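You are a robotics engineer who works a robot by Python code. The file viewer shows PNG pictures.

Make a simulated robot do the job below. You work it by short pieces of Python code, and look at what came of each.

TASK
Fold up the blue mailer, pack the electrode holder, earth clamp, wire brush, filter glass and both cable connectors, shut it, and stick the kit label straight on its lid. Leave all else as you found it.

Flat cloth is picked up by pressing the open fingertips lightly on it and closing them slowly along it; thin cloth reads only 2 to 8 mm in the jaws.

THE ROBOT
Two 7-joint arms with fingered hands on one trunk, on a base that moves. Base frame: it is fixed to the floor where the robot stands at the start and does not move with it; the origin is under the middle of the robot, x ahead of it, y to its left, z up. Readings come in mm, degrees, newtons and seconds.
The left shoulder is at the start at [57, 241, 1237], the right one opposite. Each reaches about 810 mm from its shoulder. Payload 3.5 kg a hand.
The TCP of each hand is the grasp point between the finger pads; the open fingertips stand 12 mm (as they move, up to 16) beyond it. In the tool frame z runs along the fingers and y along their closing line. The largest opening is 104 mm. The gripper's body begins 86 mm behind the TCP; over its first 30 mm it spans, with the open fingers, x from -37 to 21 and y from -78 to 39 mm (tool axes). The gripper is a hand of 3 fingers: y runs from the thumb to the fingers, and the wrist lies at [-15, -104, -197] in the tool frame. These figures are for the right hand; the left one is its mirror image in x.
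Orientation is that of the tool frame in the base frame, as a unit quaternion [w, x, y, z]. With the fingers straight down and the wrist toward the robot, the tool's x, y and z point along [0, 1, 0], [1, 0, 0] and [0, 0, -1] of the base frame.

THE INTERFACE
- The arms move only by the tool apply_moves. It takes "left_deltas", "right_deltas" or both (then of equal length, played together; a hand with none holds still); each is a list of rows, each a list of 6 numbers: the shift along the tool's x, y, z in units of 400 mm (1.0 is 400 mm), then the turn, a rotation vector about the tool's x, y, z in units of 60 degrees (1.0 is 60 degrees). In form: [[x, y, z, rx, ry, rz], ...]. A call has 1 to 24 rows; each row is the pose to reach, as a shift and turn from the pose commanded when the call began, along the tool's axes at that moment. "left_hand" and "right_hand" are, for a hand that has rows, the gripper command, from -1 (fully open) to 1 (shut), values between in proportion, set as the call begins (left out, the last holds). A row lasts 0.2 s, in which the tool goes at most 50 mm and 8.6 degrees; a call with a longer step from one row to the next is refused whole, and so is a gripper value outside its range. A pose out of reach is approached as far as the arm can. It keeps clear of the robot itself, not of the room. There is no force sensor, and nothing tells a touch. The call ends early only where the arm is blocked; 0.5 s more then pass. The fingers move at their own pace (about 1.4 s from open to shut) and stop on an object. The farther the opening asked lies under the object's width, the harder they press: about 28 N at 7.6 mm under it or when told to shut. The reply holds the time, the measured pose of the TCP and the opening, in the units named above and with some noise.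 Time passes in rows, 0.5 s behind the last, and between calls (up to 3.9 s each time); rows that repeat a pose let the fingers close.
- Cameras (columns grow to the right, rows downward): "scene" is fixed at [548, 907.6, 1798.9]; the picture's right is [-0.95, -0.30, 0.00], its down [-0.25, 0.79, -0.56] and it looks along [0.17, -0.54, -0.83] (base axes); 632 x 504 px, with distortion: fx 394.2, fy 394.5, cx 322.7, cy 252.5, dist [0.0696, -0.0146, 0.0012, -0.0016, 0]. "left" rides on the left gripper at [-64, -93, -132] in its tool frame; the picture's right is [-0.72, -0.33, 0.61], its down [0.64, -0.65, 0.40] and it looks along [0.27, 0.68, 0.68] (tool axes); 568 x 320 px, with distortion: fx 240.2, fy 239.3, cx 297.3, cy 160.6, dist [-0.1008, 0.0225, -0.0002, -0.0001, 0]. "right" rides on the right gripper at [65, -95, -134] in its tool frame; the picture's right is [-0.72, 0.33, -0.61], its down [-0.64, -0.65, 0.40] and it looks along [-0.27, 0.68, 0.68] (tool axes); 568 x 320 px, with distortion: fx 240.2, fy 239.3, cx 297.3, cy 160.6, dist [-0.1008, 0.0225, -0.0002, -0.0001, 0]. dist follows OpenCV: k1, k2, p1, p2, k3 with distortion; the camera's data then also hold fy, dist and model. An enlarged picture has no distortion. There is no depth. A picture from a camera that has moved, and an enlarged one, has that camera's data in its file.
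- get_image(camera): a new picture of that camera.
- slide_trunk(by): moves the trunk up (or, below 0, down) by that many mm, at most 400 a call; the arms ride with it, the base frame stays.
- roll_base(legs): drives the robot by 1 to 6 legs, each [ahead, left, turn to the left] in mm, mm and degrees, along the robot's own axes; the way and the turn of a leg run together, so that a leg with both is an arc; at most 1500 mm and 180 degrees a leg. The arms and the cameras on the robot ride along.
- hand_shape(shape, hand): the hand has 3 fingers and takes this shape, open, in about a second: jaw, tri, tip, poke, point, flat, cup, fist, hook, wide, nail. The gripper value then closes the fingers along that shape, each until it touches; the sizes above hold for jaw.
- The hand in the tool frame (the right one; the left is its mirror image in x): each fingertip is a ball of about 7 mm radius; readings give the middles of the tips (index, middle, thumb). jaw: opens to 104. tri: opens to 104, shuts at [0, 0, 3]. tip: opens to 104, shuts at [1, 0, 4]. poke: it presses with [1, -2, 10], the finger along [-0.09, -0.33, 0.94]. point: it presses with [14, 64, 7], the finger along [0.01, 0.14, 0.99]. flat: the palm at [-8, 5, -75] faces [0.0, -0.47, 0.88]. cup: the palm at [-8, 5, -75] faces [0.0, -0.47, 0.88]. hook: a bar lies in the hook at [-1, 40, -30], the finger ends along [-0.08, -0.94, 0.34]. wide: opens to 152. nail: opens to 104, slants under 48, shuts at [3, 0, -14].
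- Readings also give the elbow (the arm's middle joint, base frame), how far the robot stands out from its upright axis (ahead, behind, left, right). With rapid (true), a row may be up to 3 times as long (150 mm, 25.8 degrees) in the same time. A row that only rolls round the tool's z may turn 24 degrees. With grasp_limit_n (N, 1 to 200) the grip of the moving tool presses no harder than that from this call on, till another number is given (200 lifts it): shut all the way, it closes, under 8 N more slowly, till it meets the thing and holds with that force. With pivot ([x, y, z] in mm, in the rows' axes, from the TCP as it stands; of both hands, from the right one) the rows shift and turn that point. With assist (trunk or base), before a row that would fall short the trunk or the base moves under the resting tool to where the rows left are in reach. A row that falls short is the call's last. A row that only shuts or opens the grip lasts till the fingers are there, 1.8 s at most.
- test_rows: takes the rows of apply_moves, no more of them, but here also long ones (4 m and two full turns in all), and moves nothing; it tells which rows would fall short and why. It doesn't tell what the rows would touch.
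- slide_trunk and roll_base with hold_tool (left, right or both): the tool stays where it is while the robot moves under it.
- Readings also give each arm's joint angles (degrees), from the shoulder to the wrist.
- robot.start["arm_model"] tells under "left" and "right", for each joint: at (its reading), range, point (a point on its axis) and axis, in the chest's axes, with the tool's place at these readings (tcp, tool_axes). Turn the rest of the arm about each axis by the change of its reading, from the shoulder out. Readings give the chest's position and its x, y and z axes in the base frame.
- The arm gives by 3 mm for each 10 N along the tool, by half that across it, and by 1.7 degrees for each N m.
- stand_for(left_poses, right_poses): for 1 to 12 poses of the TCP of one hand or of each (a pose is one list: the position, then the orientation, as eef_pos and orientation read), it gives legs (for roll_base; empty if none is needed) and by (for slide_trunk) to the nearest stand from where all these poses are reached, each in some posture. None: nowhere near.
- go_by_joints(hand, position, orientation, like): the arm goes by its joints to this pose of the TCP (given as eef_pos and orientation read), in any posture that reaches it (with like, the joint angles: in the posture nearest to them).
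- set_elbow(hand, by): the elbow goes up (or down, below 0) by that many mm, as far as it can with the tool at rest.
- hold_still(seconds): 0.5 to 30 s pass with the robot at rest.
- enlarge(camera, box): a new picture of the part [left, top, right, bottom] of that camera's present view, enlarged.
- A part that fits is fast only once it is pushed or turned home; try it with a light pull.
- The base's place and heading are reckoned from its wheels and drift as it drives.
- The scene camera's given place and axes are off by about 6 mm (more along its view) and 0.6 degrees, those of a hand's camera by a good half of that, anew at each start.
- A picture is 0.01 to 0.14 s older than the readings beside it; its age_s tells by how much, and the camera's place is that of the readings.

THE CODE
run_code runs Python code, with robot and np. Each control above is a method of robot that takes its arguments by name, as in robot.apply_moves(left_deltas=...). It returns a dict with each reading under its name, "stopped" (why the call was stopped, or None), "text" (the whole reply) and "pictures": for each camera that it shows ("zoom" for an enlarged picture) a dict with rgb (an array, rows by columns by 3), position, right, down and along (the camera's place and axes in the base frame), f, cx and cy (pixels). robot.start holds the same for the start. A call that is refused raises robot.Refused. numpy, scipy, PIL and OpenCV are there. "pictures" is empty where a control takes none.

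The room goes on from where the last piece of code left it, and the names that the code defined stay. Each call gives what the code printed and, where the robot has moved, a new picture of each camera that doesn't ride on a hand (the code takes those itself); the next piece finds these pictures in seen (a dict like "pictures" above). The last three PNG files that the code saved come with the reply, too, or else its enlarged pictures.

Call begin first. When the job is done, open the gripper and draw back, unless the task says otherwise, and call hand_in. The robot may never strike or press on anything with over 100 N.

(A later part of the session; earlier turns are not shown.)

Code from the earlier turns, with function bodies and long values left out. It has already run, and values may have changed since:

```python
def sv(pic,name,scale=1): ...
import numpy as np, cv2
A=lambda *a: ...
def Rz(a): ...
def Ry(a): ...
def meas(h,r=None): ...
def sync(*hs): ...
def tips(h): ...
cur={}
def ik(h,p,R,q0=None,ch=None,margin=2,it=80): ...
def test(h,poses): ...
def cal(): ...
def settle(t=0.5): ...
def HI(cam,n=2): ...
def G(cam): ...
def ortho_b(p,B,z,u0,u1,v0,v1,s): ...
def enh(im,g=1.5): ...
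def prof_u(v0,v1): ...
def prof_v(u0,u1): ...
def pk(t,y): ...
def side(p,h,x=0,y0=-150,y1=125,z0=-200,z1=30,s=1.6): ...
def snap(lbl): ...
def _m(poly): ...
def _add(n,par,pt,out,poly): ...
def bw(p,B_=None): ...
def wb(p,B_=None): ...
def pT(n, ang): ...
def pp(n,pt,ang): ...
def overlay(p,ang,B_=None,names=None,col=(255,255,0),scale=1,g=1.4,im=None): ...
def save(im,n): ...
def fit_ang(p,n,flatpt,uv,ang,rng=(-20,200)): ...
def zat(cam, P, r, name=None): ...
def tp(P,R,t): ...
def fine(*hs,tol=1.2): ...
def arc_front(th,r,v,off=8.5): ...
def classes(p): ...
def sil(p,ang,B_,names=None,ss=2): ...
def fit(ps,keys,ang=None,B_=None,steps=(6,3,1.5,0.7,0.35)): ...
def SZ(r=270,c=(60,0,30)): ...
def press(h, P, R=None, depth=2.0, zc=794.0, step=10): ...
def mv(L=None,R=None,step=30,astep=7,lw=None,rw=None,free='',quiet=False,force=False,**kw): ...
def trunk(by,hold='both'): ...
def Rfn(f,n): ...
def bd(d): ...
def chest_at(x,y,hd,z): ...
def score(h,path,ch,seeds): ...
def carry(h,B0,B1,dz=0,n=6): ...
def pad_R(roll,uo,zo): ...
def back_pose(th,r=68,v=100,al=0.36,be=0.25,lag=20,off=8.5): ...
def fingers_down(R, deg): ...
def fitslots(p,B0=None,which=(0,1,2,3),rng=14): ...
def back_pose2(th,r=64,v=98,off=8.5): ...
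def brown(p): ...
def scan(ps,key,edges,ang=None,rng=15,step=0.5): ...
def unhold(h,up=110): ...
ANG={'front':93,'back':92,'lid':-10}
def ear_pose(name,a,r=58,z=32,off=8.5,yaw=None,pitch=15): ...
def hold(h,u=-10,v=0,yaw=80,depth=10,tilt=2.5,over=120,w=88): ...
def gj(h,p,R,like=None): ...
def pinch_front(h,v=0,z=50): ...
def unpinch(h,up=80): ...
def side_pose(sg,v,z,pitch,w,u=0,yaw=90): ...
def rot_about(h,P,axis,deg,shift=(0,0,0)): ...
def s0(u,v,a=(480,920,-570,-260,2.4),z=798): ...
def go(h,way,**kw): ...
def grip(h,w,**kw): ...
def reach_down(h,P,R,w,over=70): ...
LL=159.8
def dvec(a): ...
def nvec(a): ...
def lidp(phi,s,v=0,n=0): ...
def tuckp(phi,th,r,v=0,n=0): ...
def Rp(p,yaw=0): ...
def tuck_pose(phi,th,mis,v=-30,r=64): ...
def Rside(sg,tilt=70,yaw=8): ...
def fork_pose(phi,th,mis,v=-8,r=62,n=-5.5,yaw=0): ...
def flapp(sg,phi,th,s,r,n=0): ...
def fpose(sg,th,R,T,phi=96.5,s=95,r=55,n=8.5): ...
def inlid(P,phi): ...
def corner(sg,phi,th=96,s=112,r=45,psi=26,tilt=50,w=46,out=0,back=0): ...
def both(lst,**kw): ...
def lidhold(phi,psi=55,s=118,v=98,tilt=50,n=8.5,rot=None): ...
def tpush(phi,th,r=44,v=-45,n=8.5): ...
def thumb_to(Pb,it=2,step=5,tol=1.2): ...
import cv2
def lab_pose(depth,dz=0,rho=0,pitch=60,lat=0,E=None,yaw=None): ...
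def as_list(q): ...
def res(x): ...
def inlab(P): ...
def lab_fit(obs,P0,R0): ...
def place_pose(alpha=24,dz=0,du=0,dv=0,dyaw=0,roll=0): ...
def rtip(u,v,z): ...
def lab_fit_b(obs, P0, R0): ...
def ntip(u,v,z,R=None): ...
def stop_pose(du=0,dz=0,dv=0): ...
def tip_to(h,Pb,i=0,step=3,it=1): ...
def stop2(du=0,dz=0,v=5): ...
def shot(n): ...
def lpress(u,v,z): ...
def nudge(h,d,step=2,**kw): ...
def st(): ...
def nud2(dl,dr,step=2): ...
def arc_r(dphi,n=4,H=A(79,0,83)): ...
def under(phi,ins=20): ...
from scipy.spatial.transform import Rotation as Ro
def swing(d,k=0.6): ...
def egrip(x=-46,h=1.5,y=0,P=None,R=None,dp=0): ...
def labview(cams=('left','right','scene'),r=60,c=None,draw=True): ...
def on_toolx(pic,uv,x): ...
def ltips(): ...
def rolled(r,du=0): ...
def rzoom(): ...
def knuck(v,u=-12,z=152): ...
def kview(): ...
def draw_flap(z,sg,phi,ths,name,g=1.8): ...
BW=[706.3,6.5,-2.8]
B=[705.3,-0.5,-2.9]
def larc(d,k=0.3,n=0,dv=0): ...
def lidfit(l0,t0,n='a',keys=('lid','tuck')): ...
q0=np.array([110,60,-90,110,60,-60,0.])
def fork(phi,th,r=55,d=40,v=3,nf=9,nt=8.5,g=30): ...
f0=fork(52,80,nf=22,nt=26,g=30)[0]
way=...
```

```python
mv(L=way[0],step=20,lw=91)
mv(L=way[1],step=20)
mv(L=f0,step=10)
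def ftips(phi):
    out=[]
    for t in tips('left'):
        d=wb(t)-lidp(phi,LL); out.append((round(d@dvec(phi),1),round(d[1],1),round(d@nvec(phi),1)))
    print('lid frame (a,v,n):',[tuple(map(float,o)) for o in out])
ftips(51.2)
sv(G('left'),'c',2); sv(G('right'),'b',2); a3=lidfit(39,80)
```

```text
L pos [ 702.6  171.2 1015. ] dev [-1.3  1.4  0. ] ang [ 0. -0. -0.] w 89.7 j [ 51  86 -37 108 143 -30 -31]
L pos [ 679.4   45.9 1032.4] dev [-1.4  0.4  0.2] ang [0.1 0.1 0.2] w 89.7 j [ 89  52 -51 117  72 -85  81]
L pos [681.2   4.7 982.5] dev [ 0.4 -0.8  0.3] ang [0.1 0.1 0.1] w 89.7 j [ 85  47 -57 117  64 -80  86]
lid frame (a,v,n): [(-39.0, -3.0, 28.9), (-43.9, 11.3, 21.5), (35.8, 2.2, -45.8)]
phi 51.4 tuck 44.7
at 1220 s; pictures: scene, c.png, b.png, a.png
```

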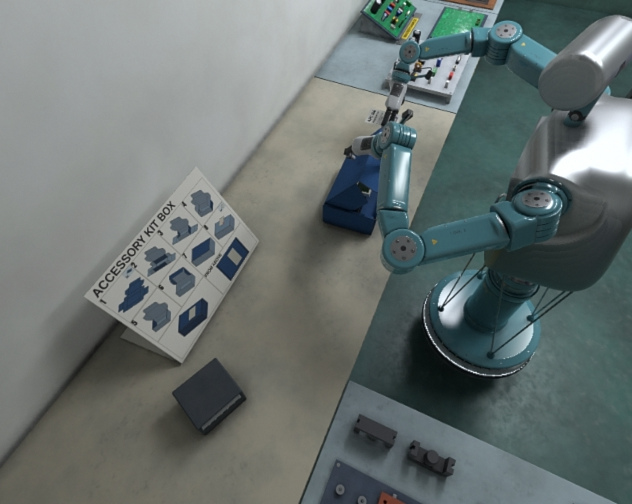

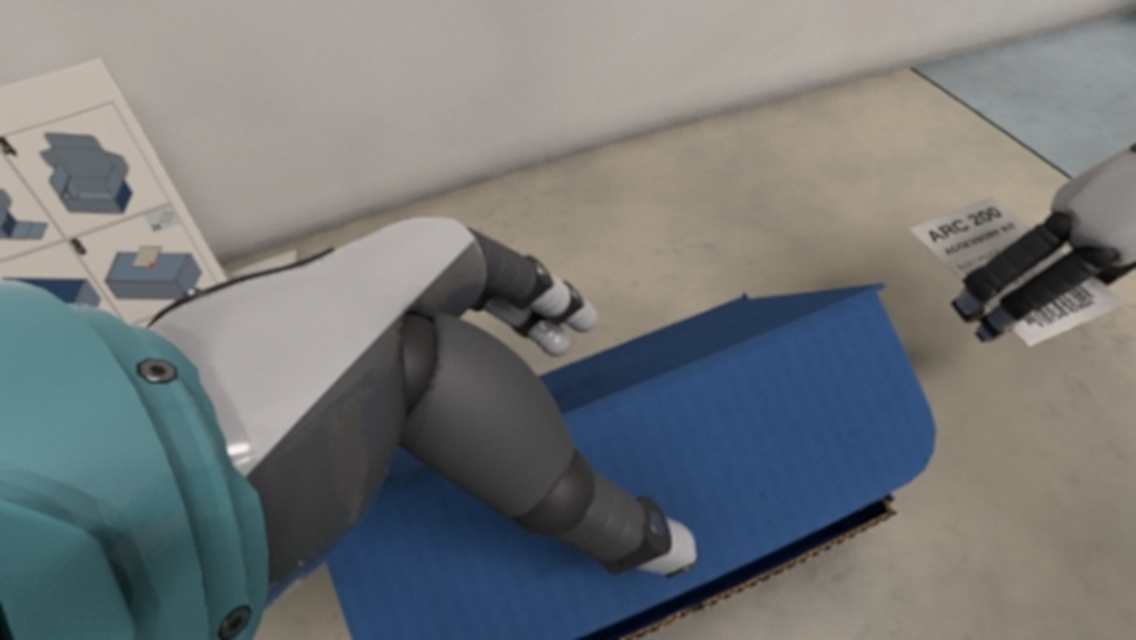

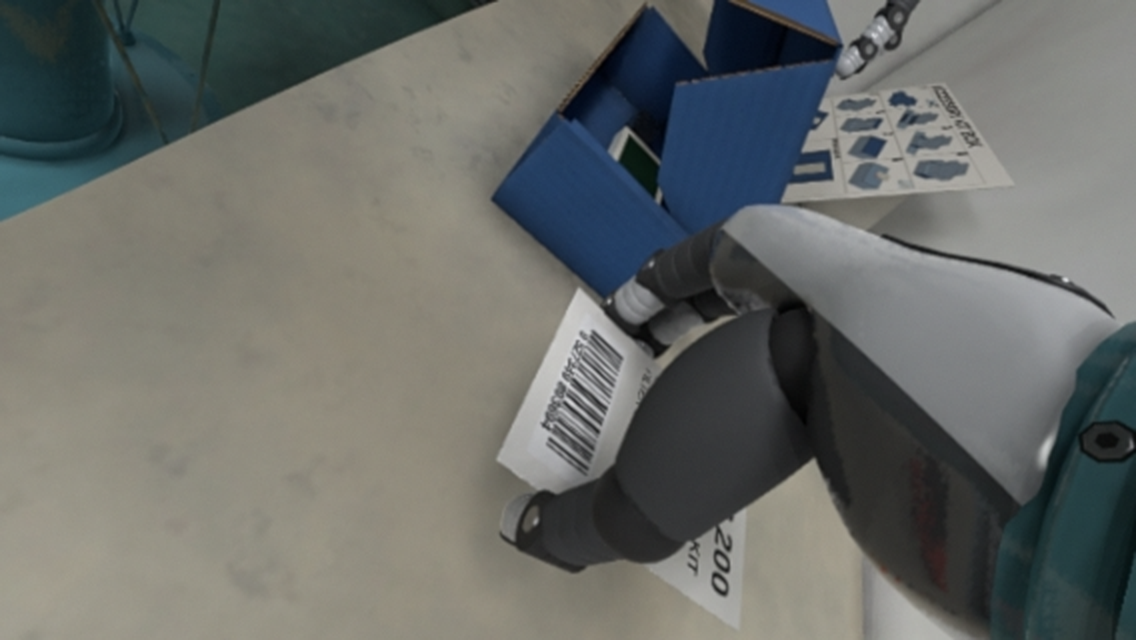

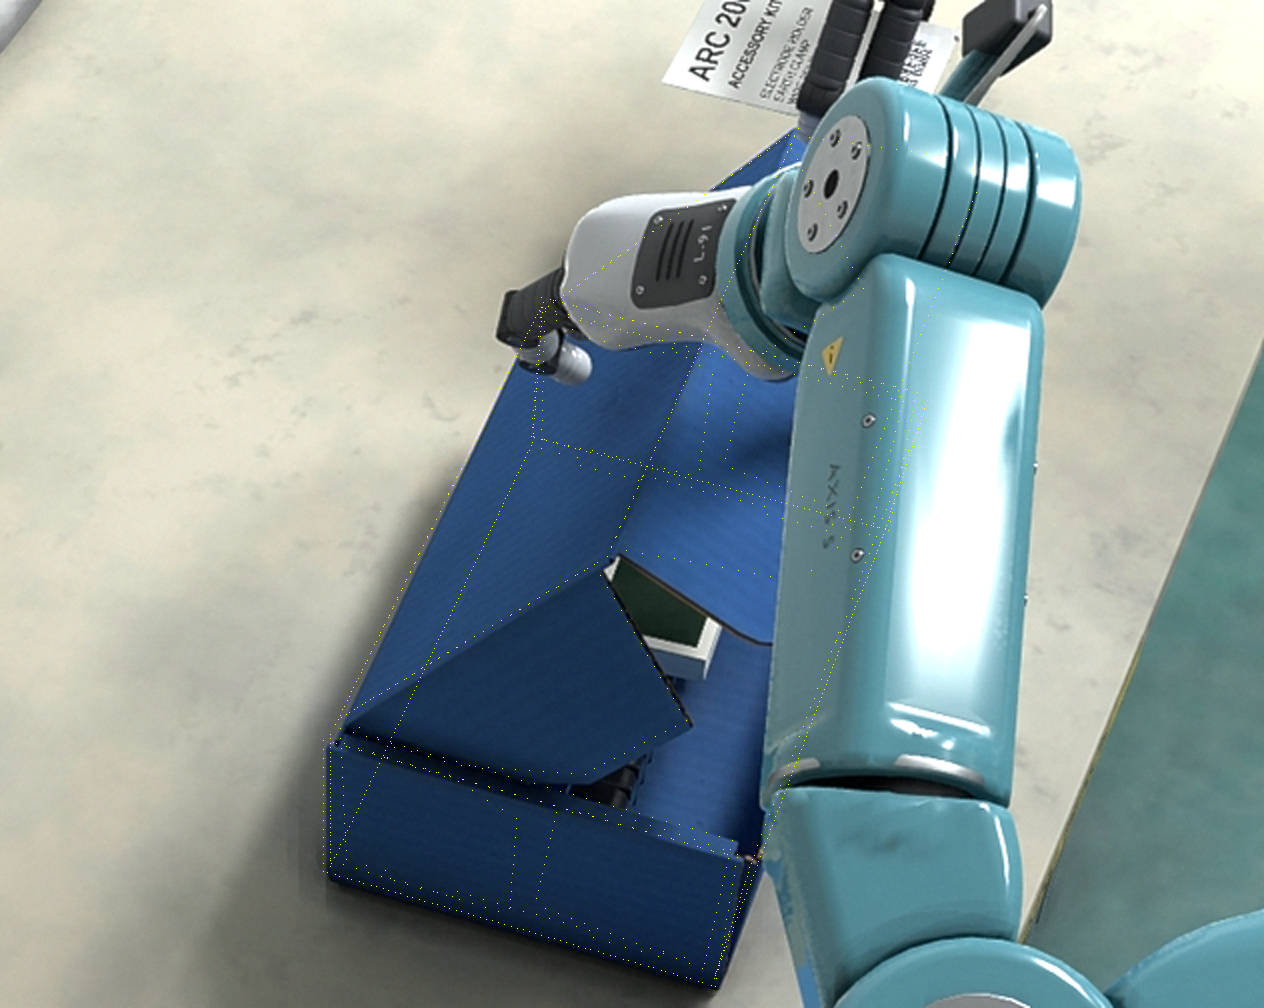

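```python
def fmv(lst,step=5):
    for a,kw in lst:
        pose,w=fork(*a,**kw); mv(L=pose,lw=w,step=step,astep=4,quiet=True); print(a,round(w,1),end=' '); ftips(a[0])
p1,w1=fork(46,80,nt=29); p2,w2=fork(38,80,nt=29); print(w1,w2)
mv(L=[fork(51,80,nt=29,nf=10)[0],p1,p2],lw=w2,step=6)
fmv([((38,80),dict(nt=14)),((38,88),{}),((38,97),{}),((38,106),{})])
sv(G('left'),'c',2); sv(G('right'),'b',2); zs=zat('scene',bw(A(0,0,110),BW),200)
ang=dict(ANG); ang.update(lid=52,tuck=106,dl=89,dr=89); save(overlay(zs,ang,BW,scale=2,g=1.5),'a')
```

```text
83.86345955567327 83.8634595556733
L pos [649.8   6.4 948.2] dev [-0.7 -0.6 -0.7] ang [ 0.1 -0.   0.2] w 84.5 j [ 78  51 -60 130  50 -78  93]
(38, 80) 74.5 lid frame (a,v,n): [(-35.7, -0.3, 10.9), (-43.6, 14.2, 8.3), (20.2, 4.3, -47.3)]
(38, 88) 68.2 lid frame (a,v,n): [(-36.9, -2.0, 11.7), (-44.8, 13.2, 8.0), (9.3, 2.6, -52.0)]
(38, 97) 64.0 lid frame (a,v,n): [(-38.7, -3.2, 13.7), (-45.7, 11.4, 9.7), (1.7, 1.9, -55.5)]
(38, 106) 59.4 lid frame (a,v,n): [(-36.3, -0.7, 12.3), (-43.3, 13.5, 8.2), (-4.7, 4.0, -53.9)]
at 1227 s; pictures: scene, c.png, b.png, a.png
```

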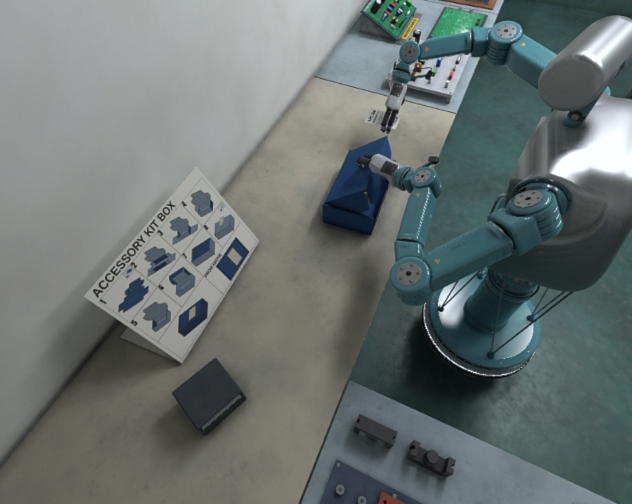

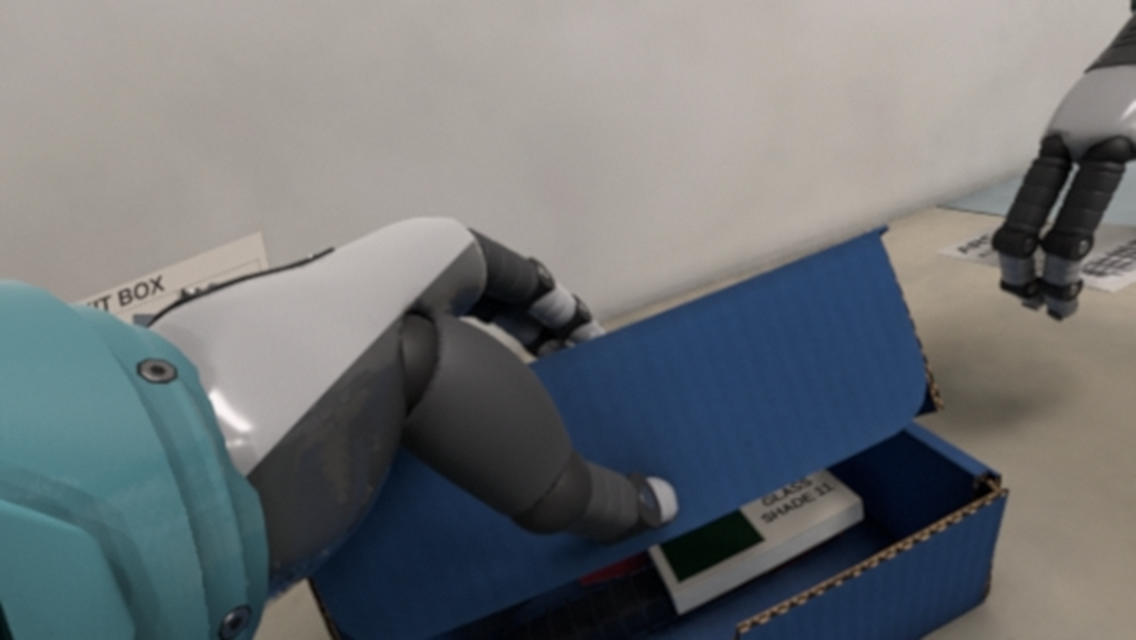

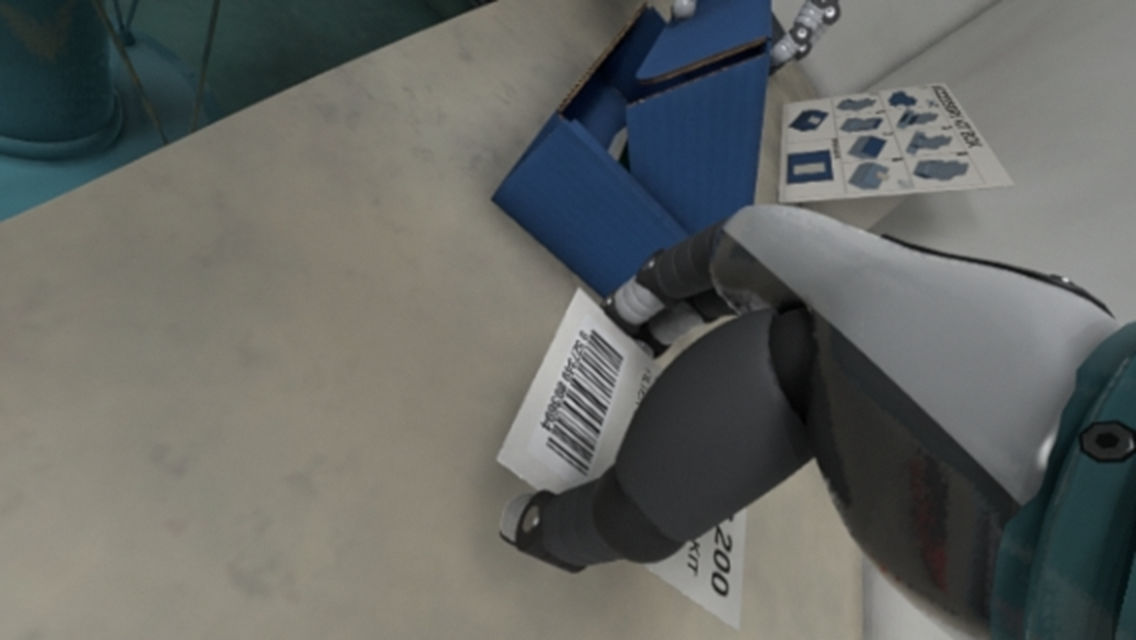

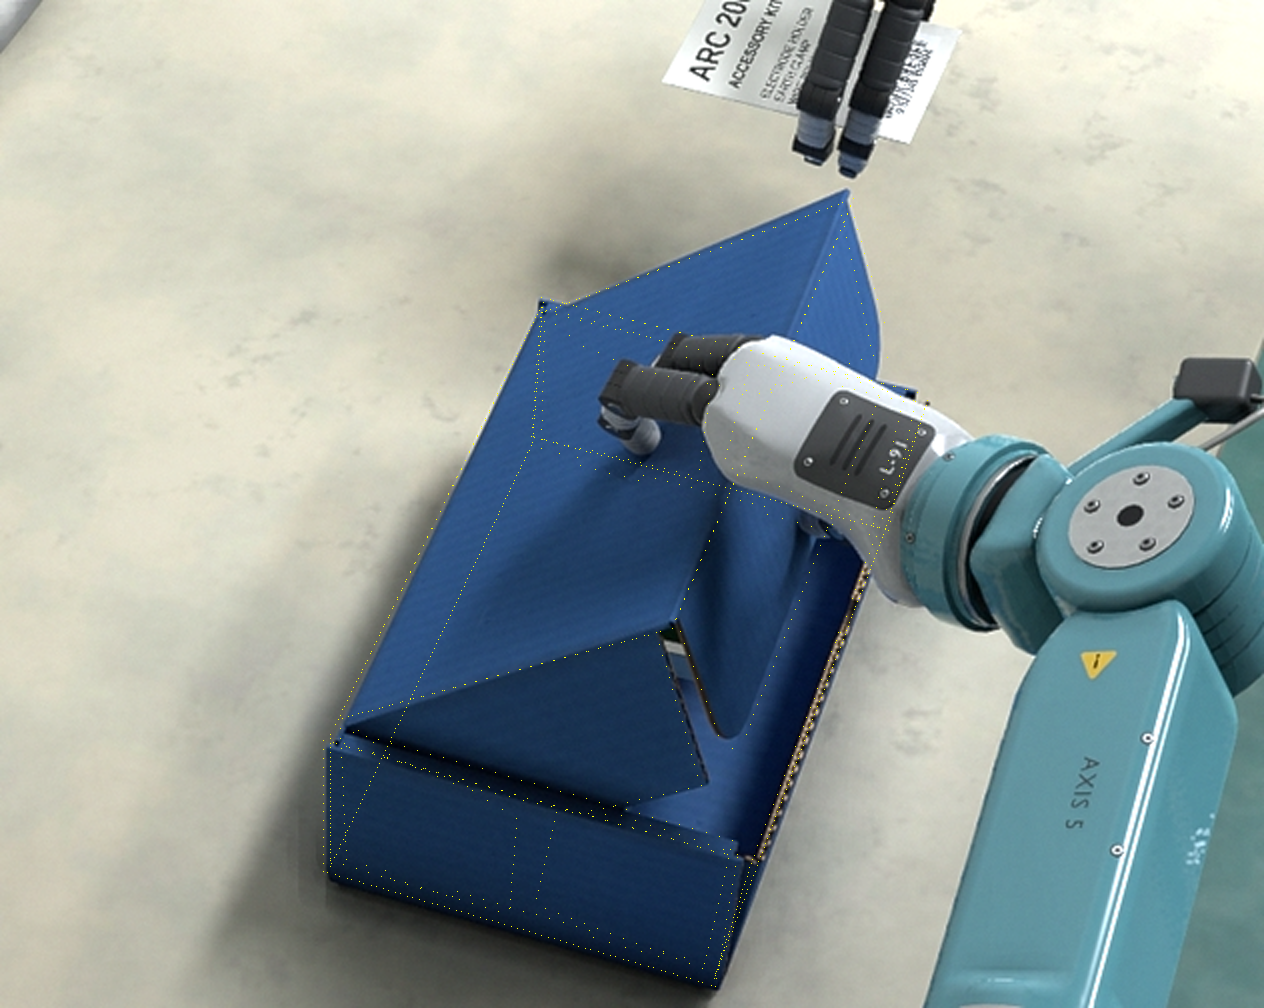

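```python
mv(L=[fork(p,106)[0] for p in (34,30,27,24)],step=4,astep=3); ftips(24)
sv(G('left'),'c',2); sv(G('right'),'b',2); zs=zat('scene',bw(A(0,0,110),BW),200)
ang=dict(ANG); ang.update(lid=66,tuck=106,dl=89,dr=89); save(overlay(zs,ang,BW,scale=2,g=1.5),'a')
```

```text
L pos [651.3   9.4 900.9] dev [-0.6  2.4  0.2] ang [ 0.2  0.  -0.1] w 62.1 j [ 53  53 -72 137 -24 -66 104]
lid frame (a,v,n): [(-36.9, 0.2, 11.4), (-43.9, 14.4, 7.4), (-6.3, 4.7, -56.2)]
at 1229 s; pictures: scene, c.png, b.png, a.png
```

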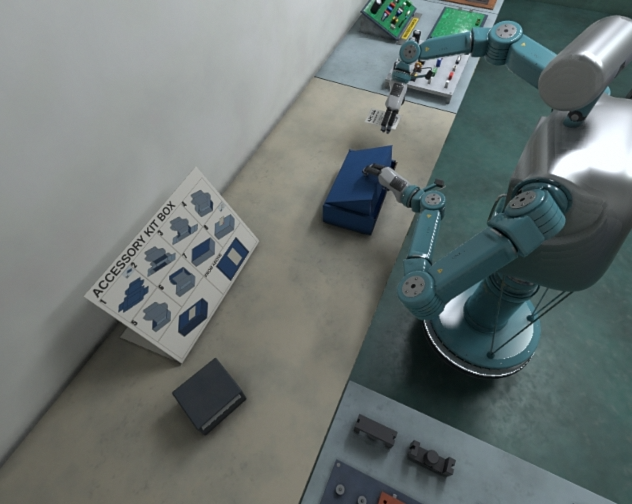

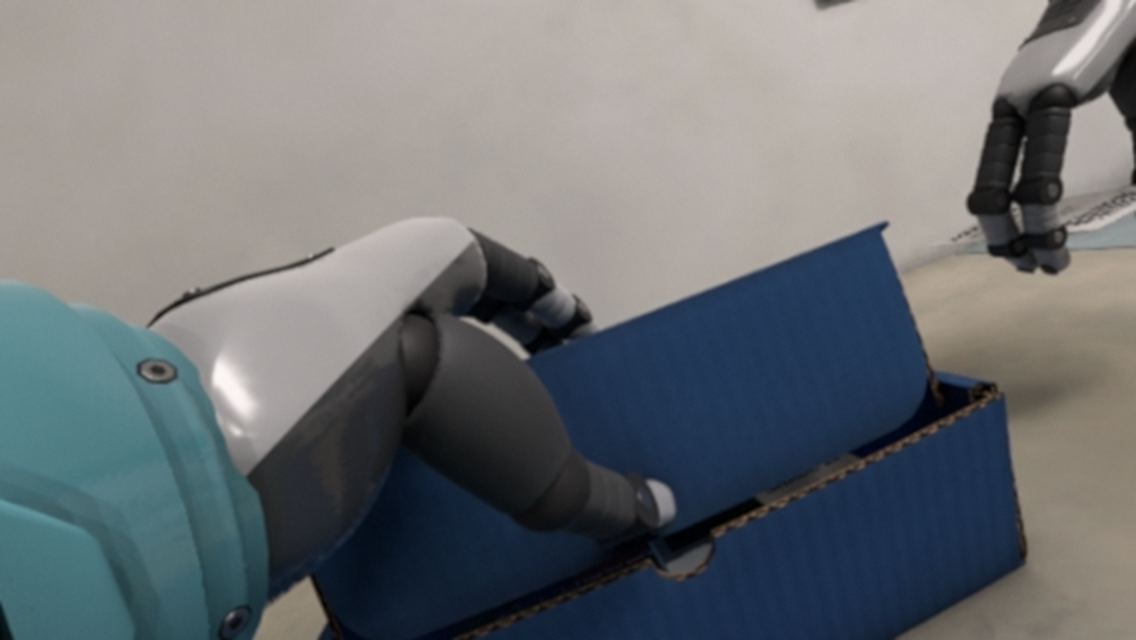

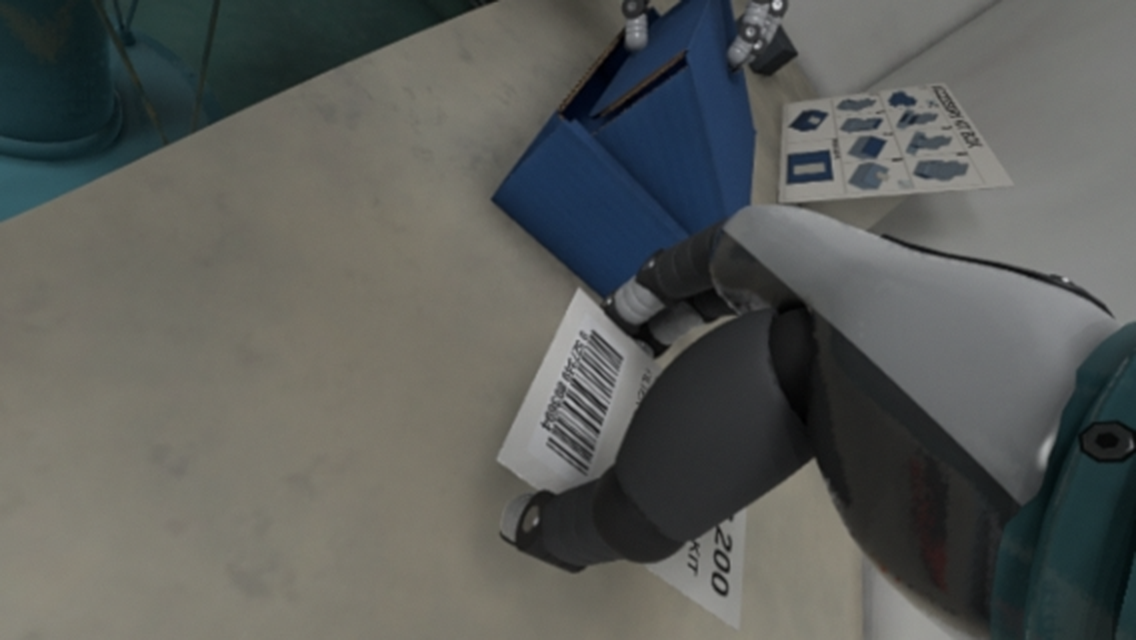

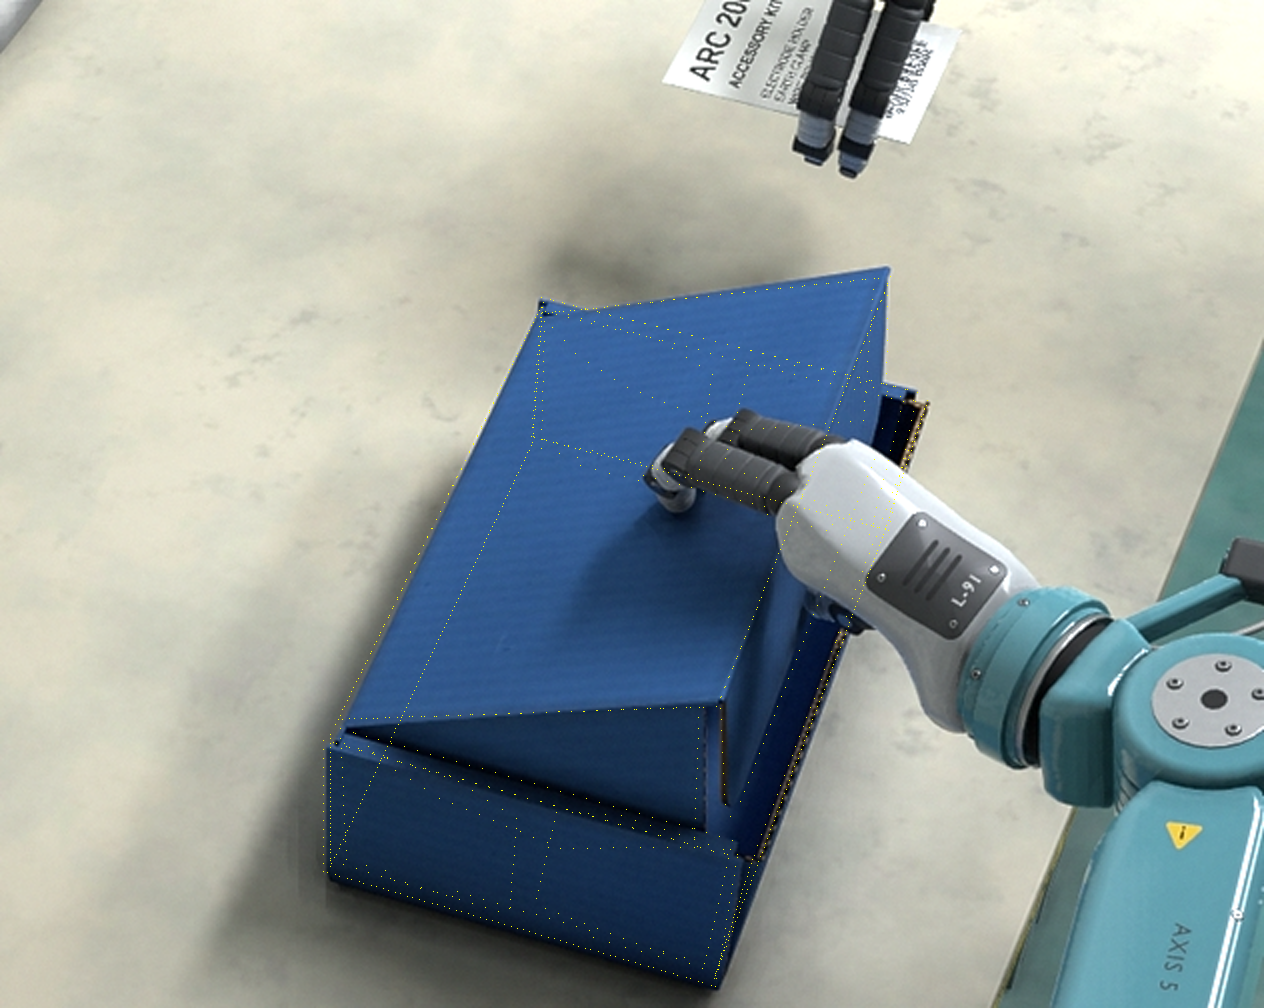

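```python
pL,RL=cur['left']; yb=(Rz(-B[2])*RL).apply([0,1,0]); b0=np.degrees(np.arctan2(yb[2],yb[0])); print(b0)
offM=meas('left')[1].inv().apply(tips('left')[1]-meas('left')[0]); print(offM)
def fpress(phi,beta,s=116,n=8.5,v=13):
    R=Rz(B[2])*Ry(b0-beta)*Rz(-B[2])*RL
    return tp(bw(lidp(phi,s,v,n)),R,offM)
p,R=fpress(24,b0); print(p-pL)
way=[fpress(23,35),fpress(22,30),fpress(20,20),fpress(15,15),fpress(10,12)]
print(test('left',way+[fpress(0,10)]))
mv(L=way,step=4,astep=3); ftips(10)
sv(G('left'),'c',2); sv(G('right'),'b',2); zs=zat('scene',bw(A(0,0,110),BW),200)
ang=dict(ANG); ang.update(lid=80,tuck=90,dl=89,dr=89); save(overlay(zs,ang,BW,scale=2,g=1.5),'a')
```

```text
39.664278770179514
[10.8 35.7  4.1]
[-0.3  1.   1.3]
every row is in reach
left fingertips at the last pose, as now bent (base frame): [[669.0, 0.0, 880.0], [671.0, 15.0, 871.0], [597.0, 9.0, 864.0]]
L pos [637.6   9.2 892.2] dev [-0.1  0.6 -0.5] ang [ 0.3  0.1 -0.1] w 58.3 j [ 65  53 -66 137  21 -72  99]
lid frame (a,v,n): [(-42.1, -1.2, 15.9), (-43.8, 13.5, 7.9), (27.5, 5.0, -13.8)]
at 1232 s; pictures: scene, c.png, b.png, a.png
```

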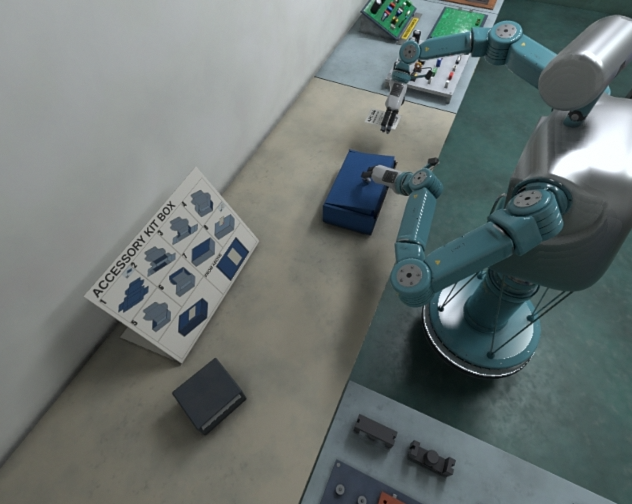

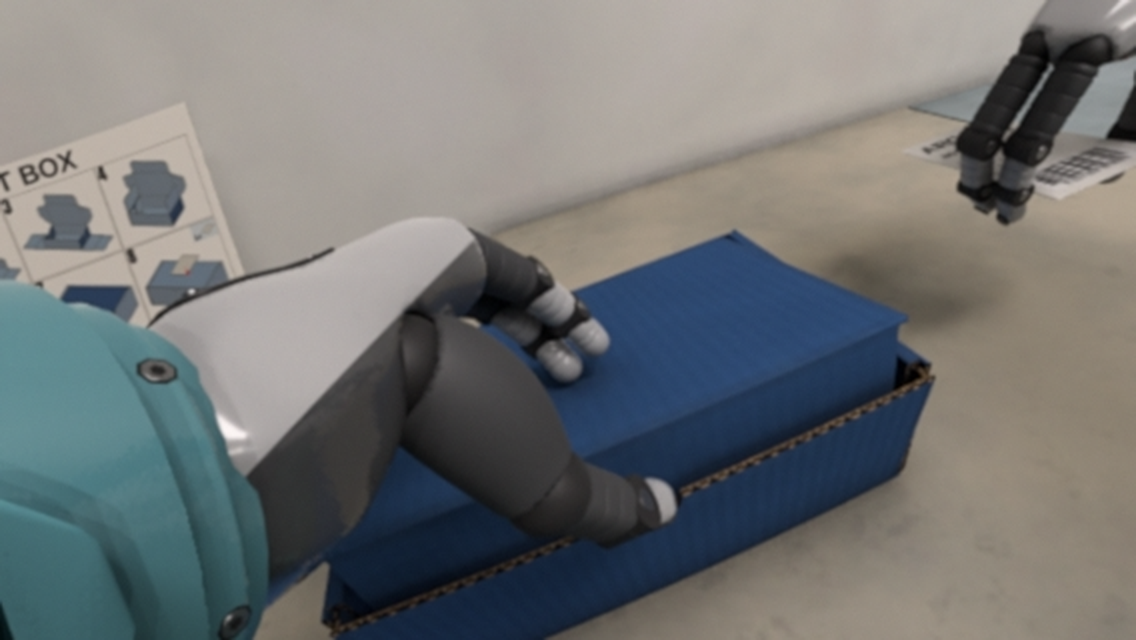

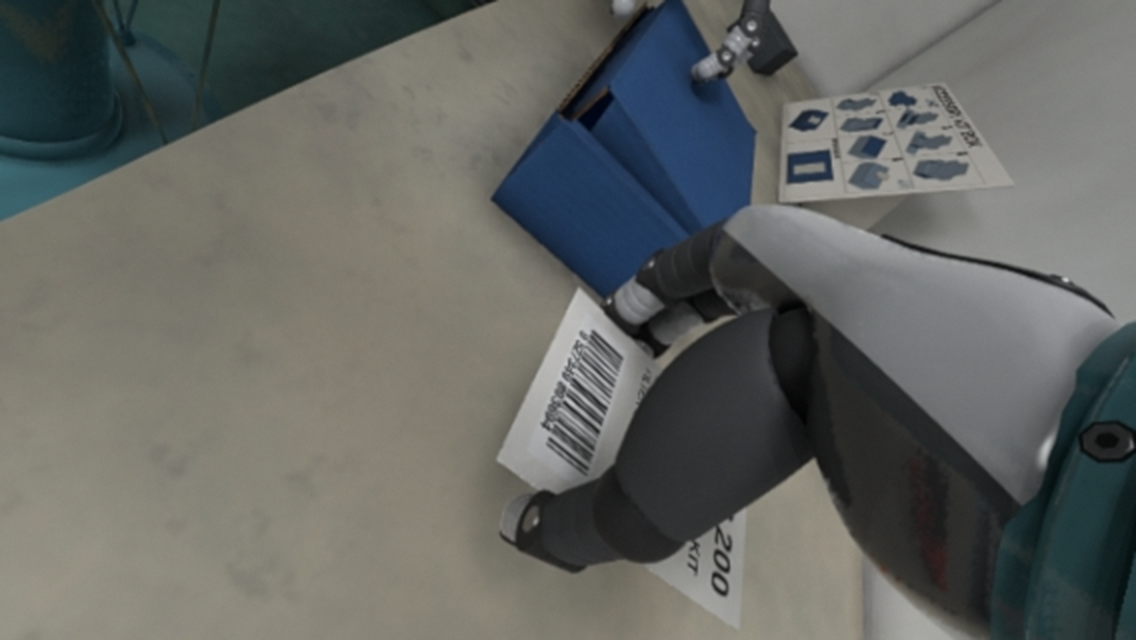

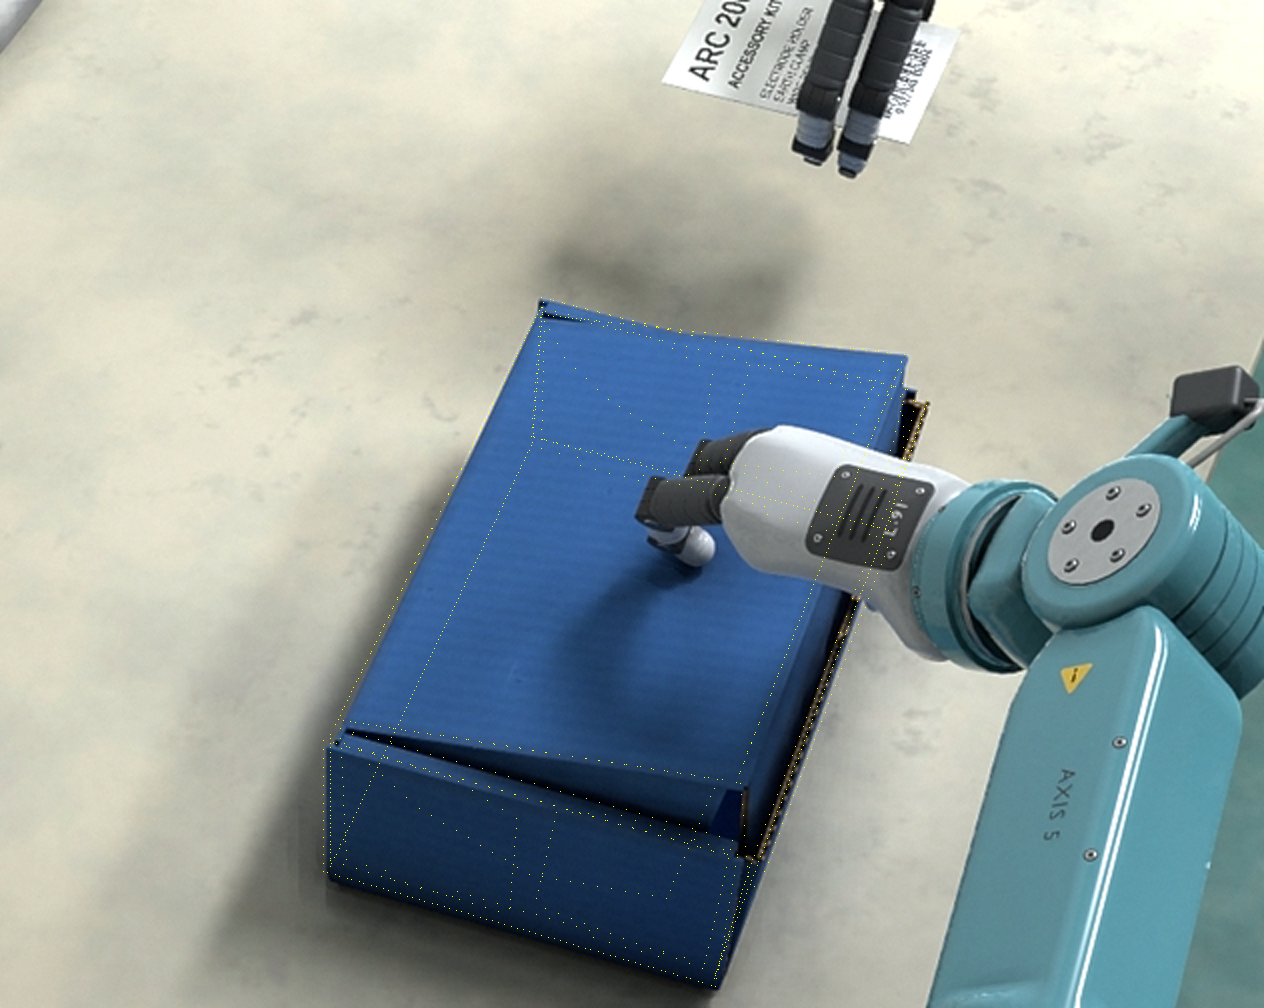

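```python
mv(L=[fpress(6,10),fpress(3,10),fpress(0.5,10),fpress(-0.5,10)],step=3,astep=3); settle(1.0); ftips(0); print([np.round(wb(t),1) for t in tips('left')])
sv(G('left'),'c',2); sv(G('right'),'b',2); zs=zat('scene',bw(A(0,0,84),BW),170); save(cv2.resize(np.array(enh(zs['rgb'],1.5)),None,fx=2,fy=2,interpolation=cv2.INTER_CUBIC),'a')
```

```text
L pos [633.6  10.5 874.1] dev [-0.9  1.7  1.1] ang [-0.  -0.  -0.1] w 58.6 j [ 64  54 -68 136  20 -70 100]
lid frame (a,v,n): [(-42.7, -0.1, 16.6), (-44.5, 14.7, 8.7), (31.5, 5.9, 1.9)]
[array([-35.5,  -0.1,  99.5]), array([-33.7,  14.7,  91.6]), array([-109.7,    5.9,   84.8])]
at 1235 s; pictures: scene, c.png, b.png, a.png
```

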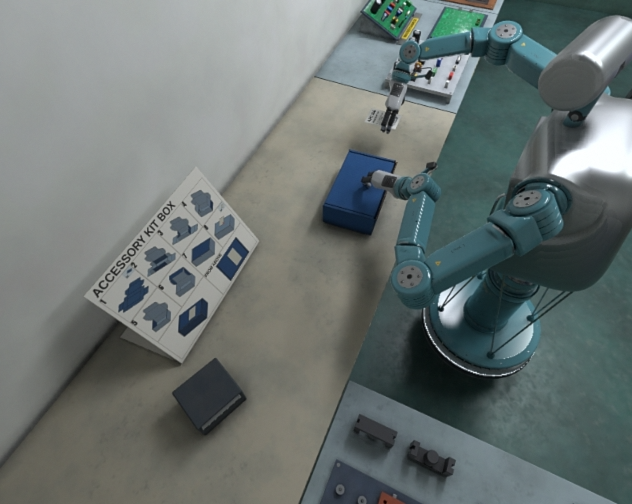

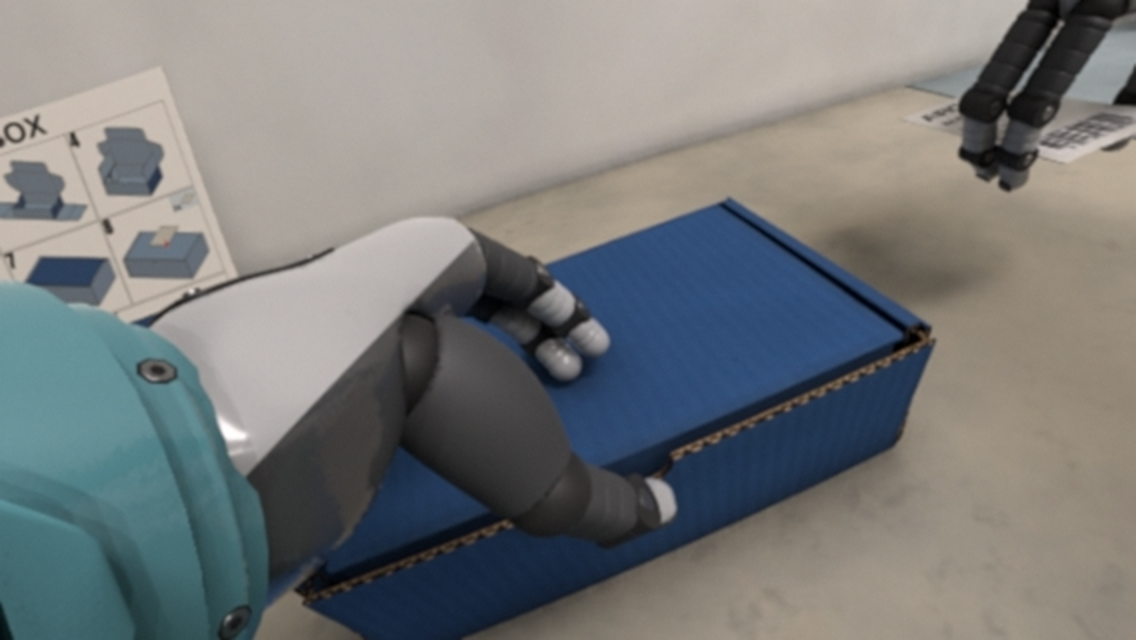

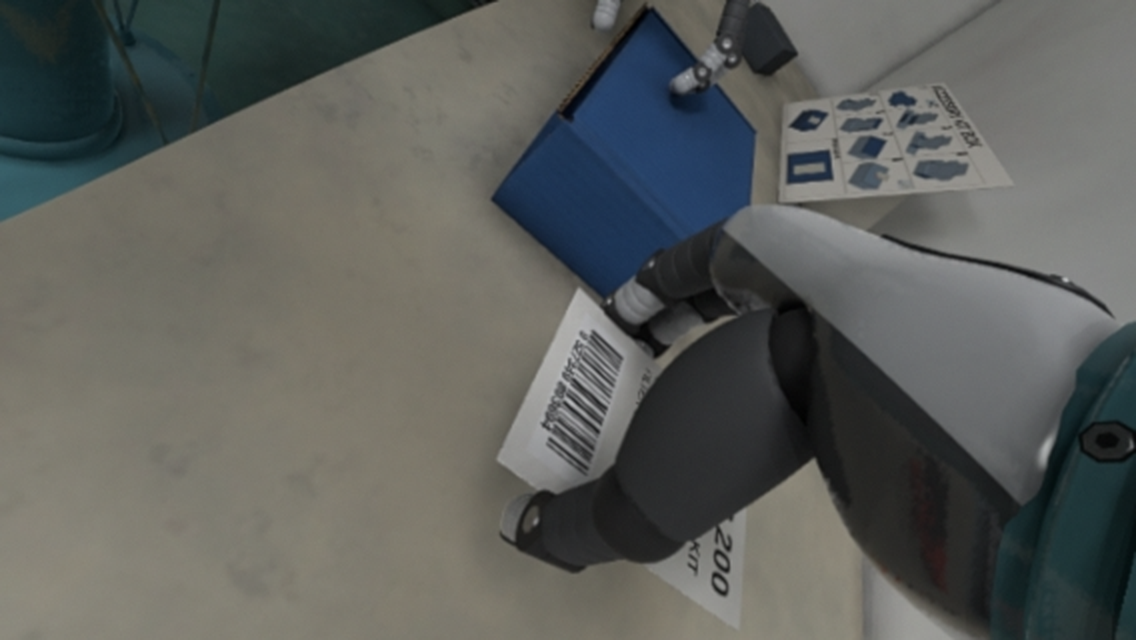

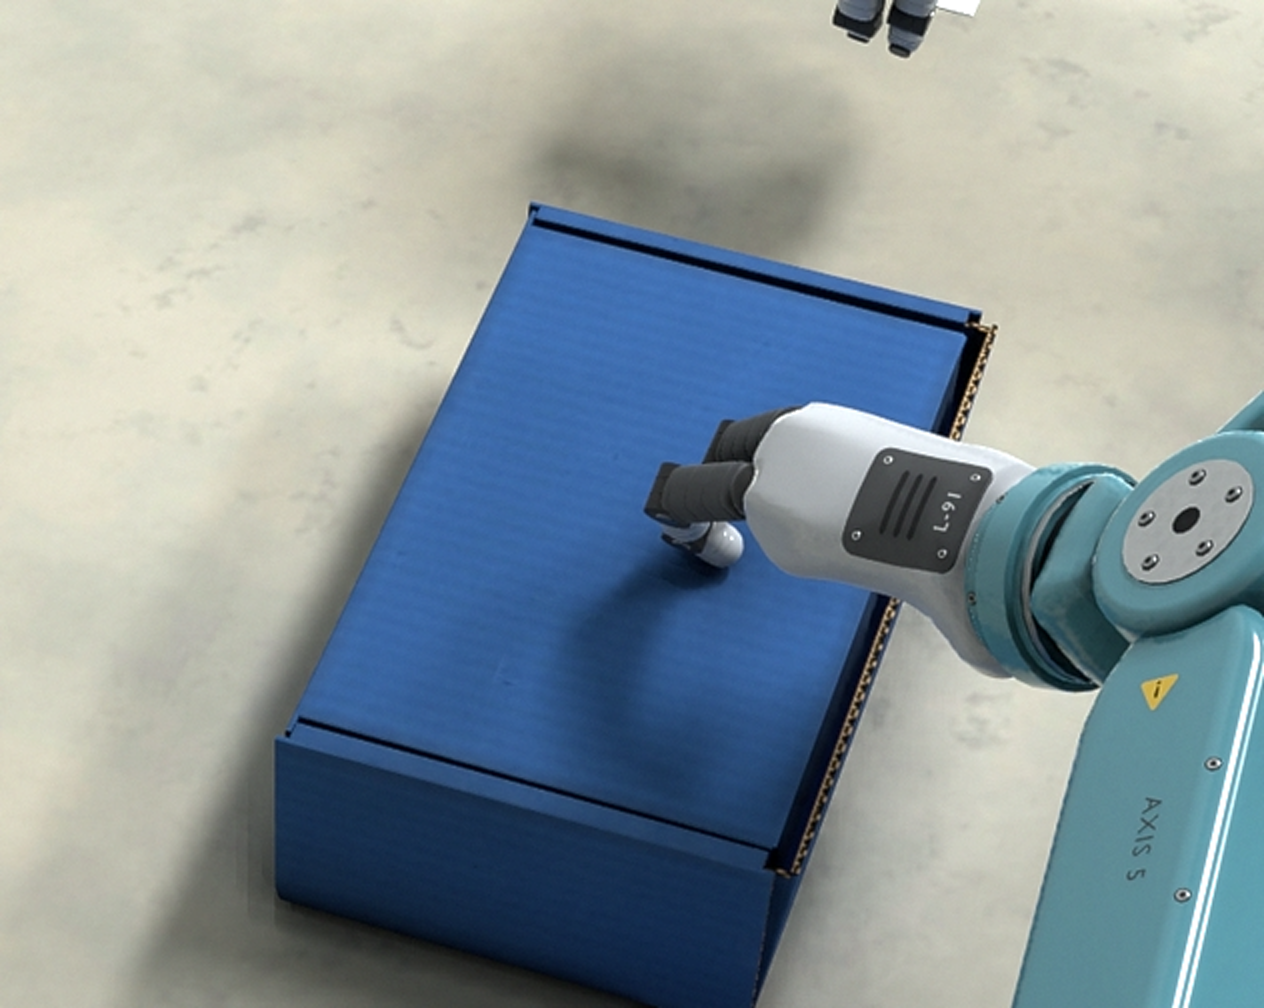

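```python
mv(L=[fpress(-0.5,10,n=22)],step=3); settle(3.0)
zs=zat('scene',bw(A(0,0,84),BW),170); save(cv2.resize(np.array(enh(zs['rgb'],1.5)),None,fx=2,fy=2,interpolation=cv2.INTER_CUBIC),'a')
zl=zat('left',bw(A(-80,-110,80)),45); save(cv2.resize(np.array(enh(zl['rgb'],1.6)),None,fx=2,fy=2,interpolation=cv2.INTER_CUBIC),'b')
```

```text
L pos [634.7   9.3 886.9] dev [0.3 0.5 0.4] ang [ 0.1  0.1 -0.2] w 58.7 j [ 66  54 -66 137  23 -71 100]
at 1240 s; pictures: scene, a.png, b.png
```

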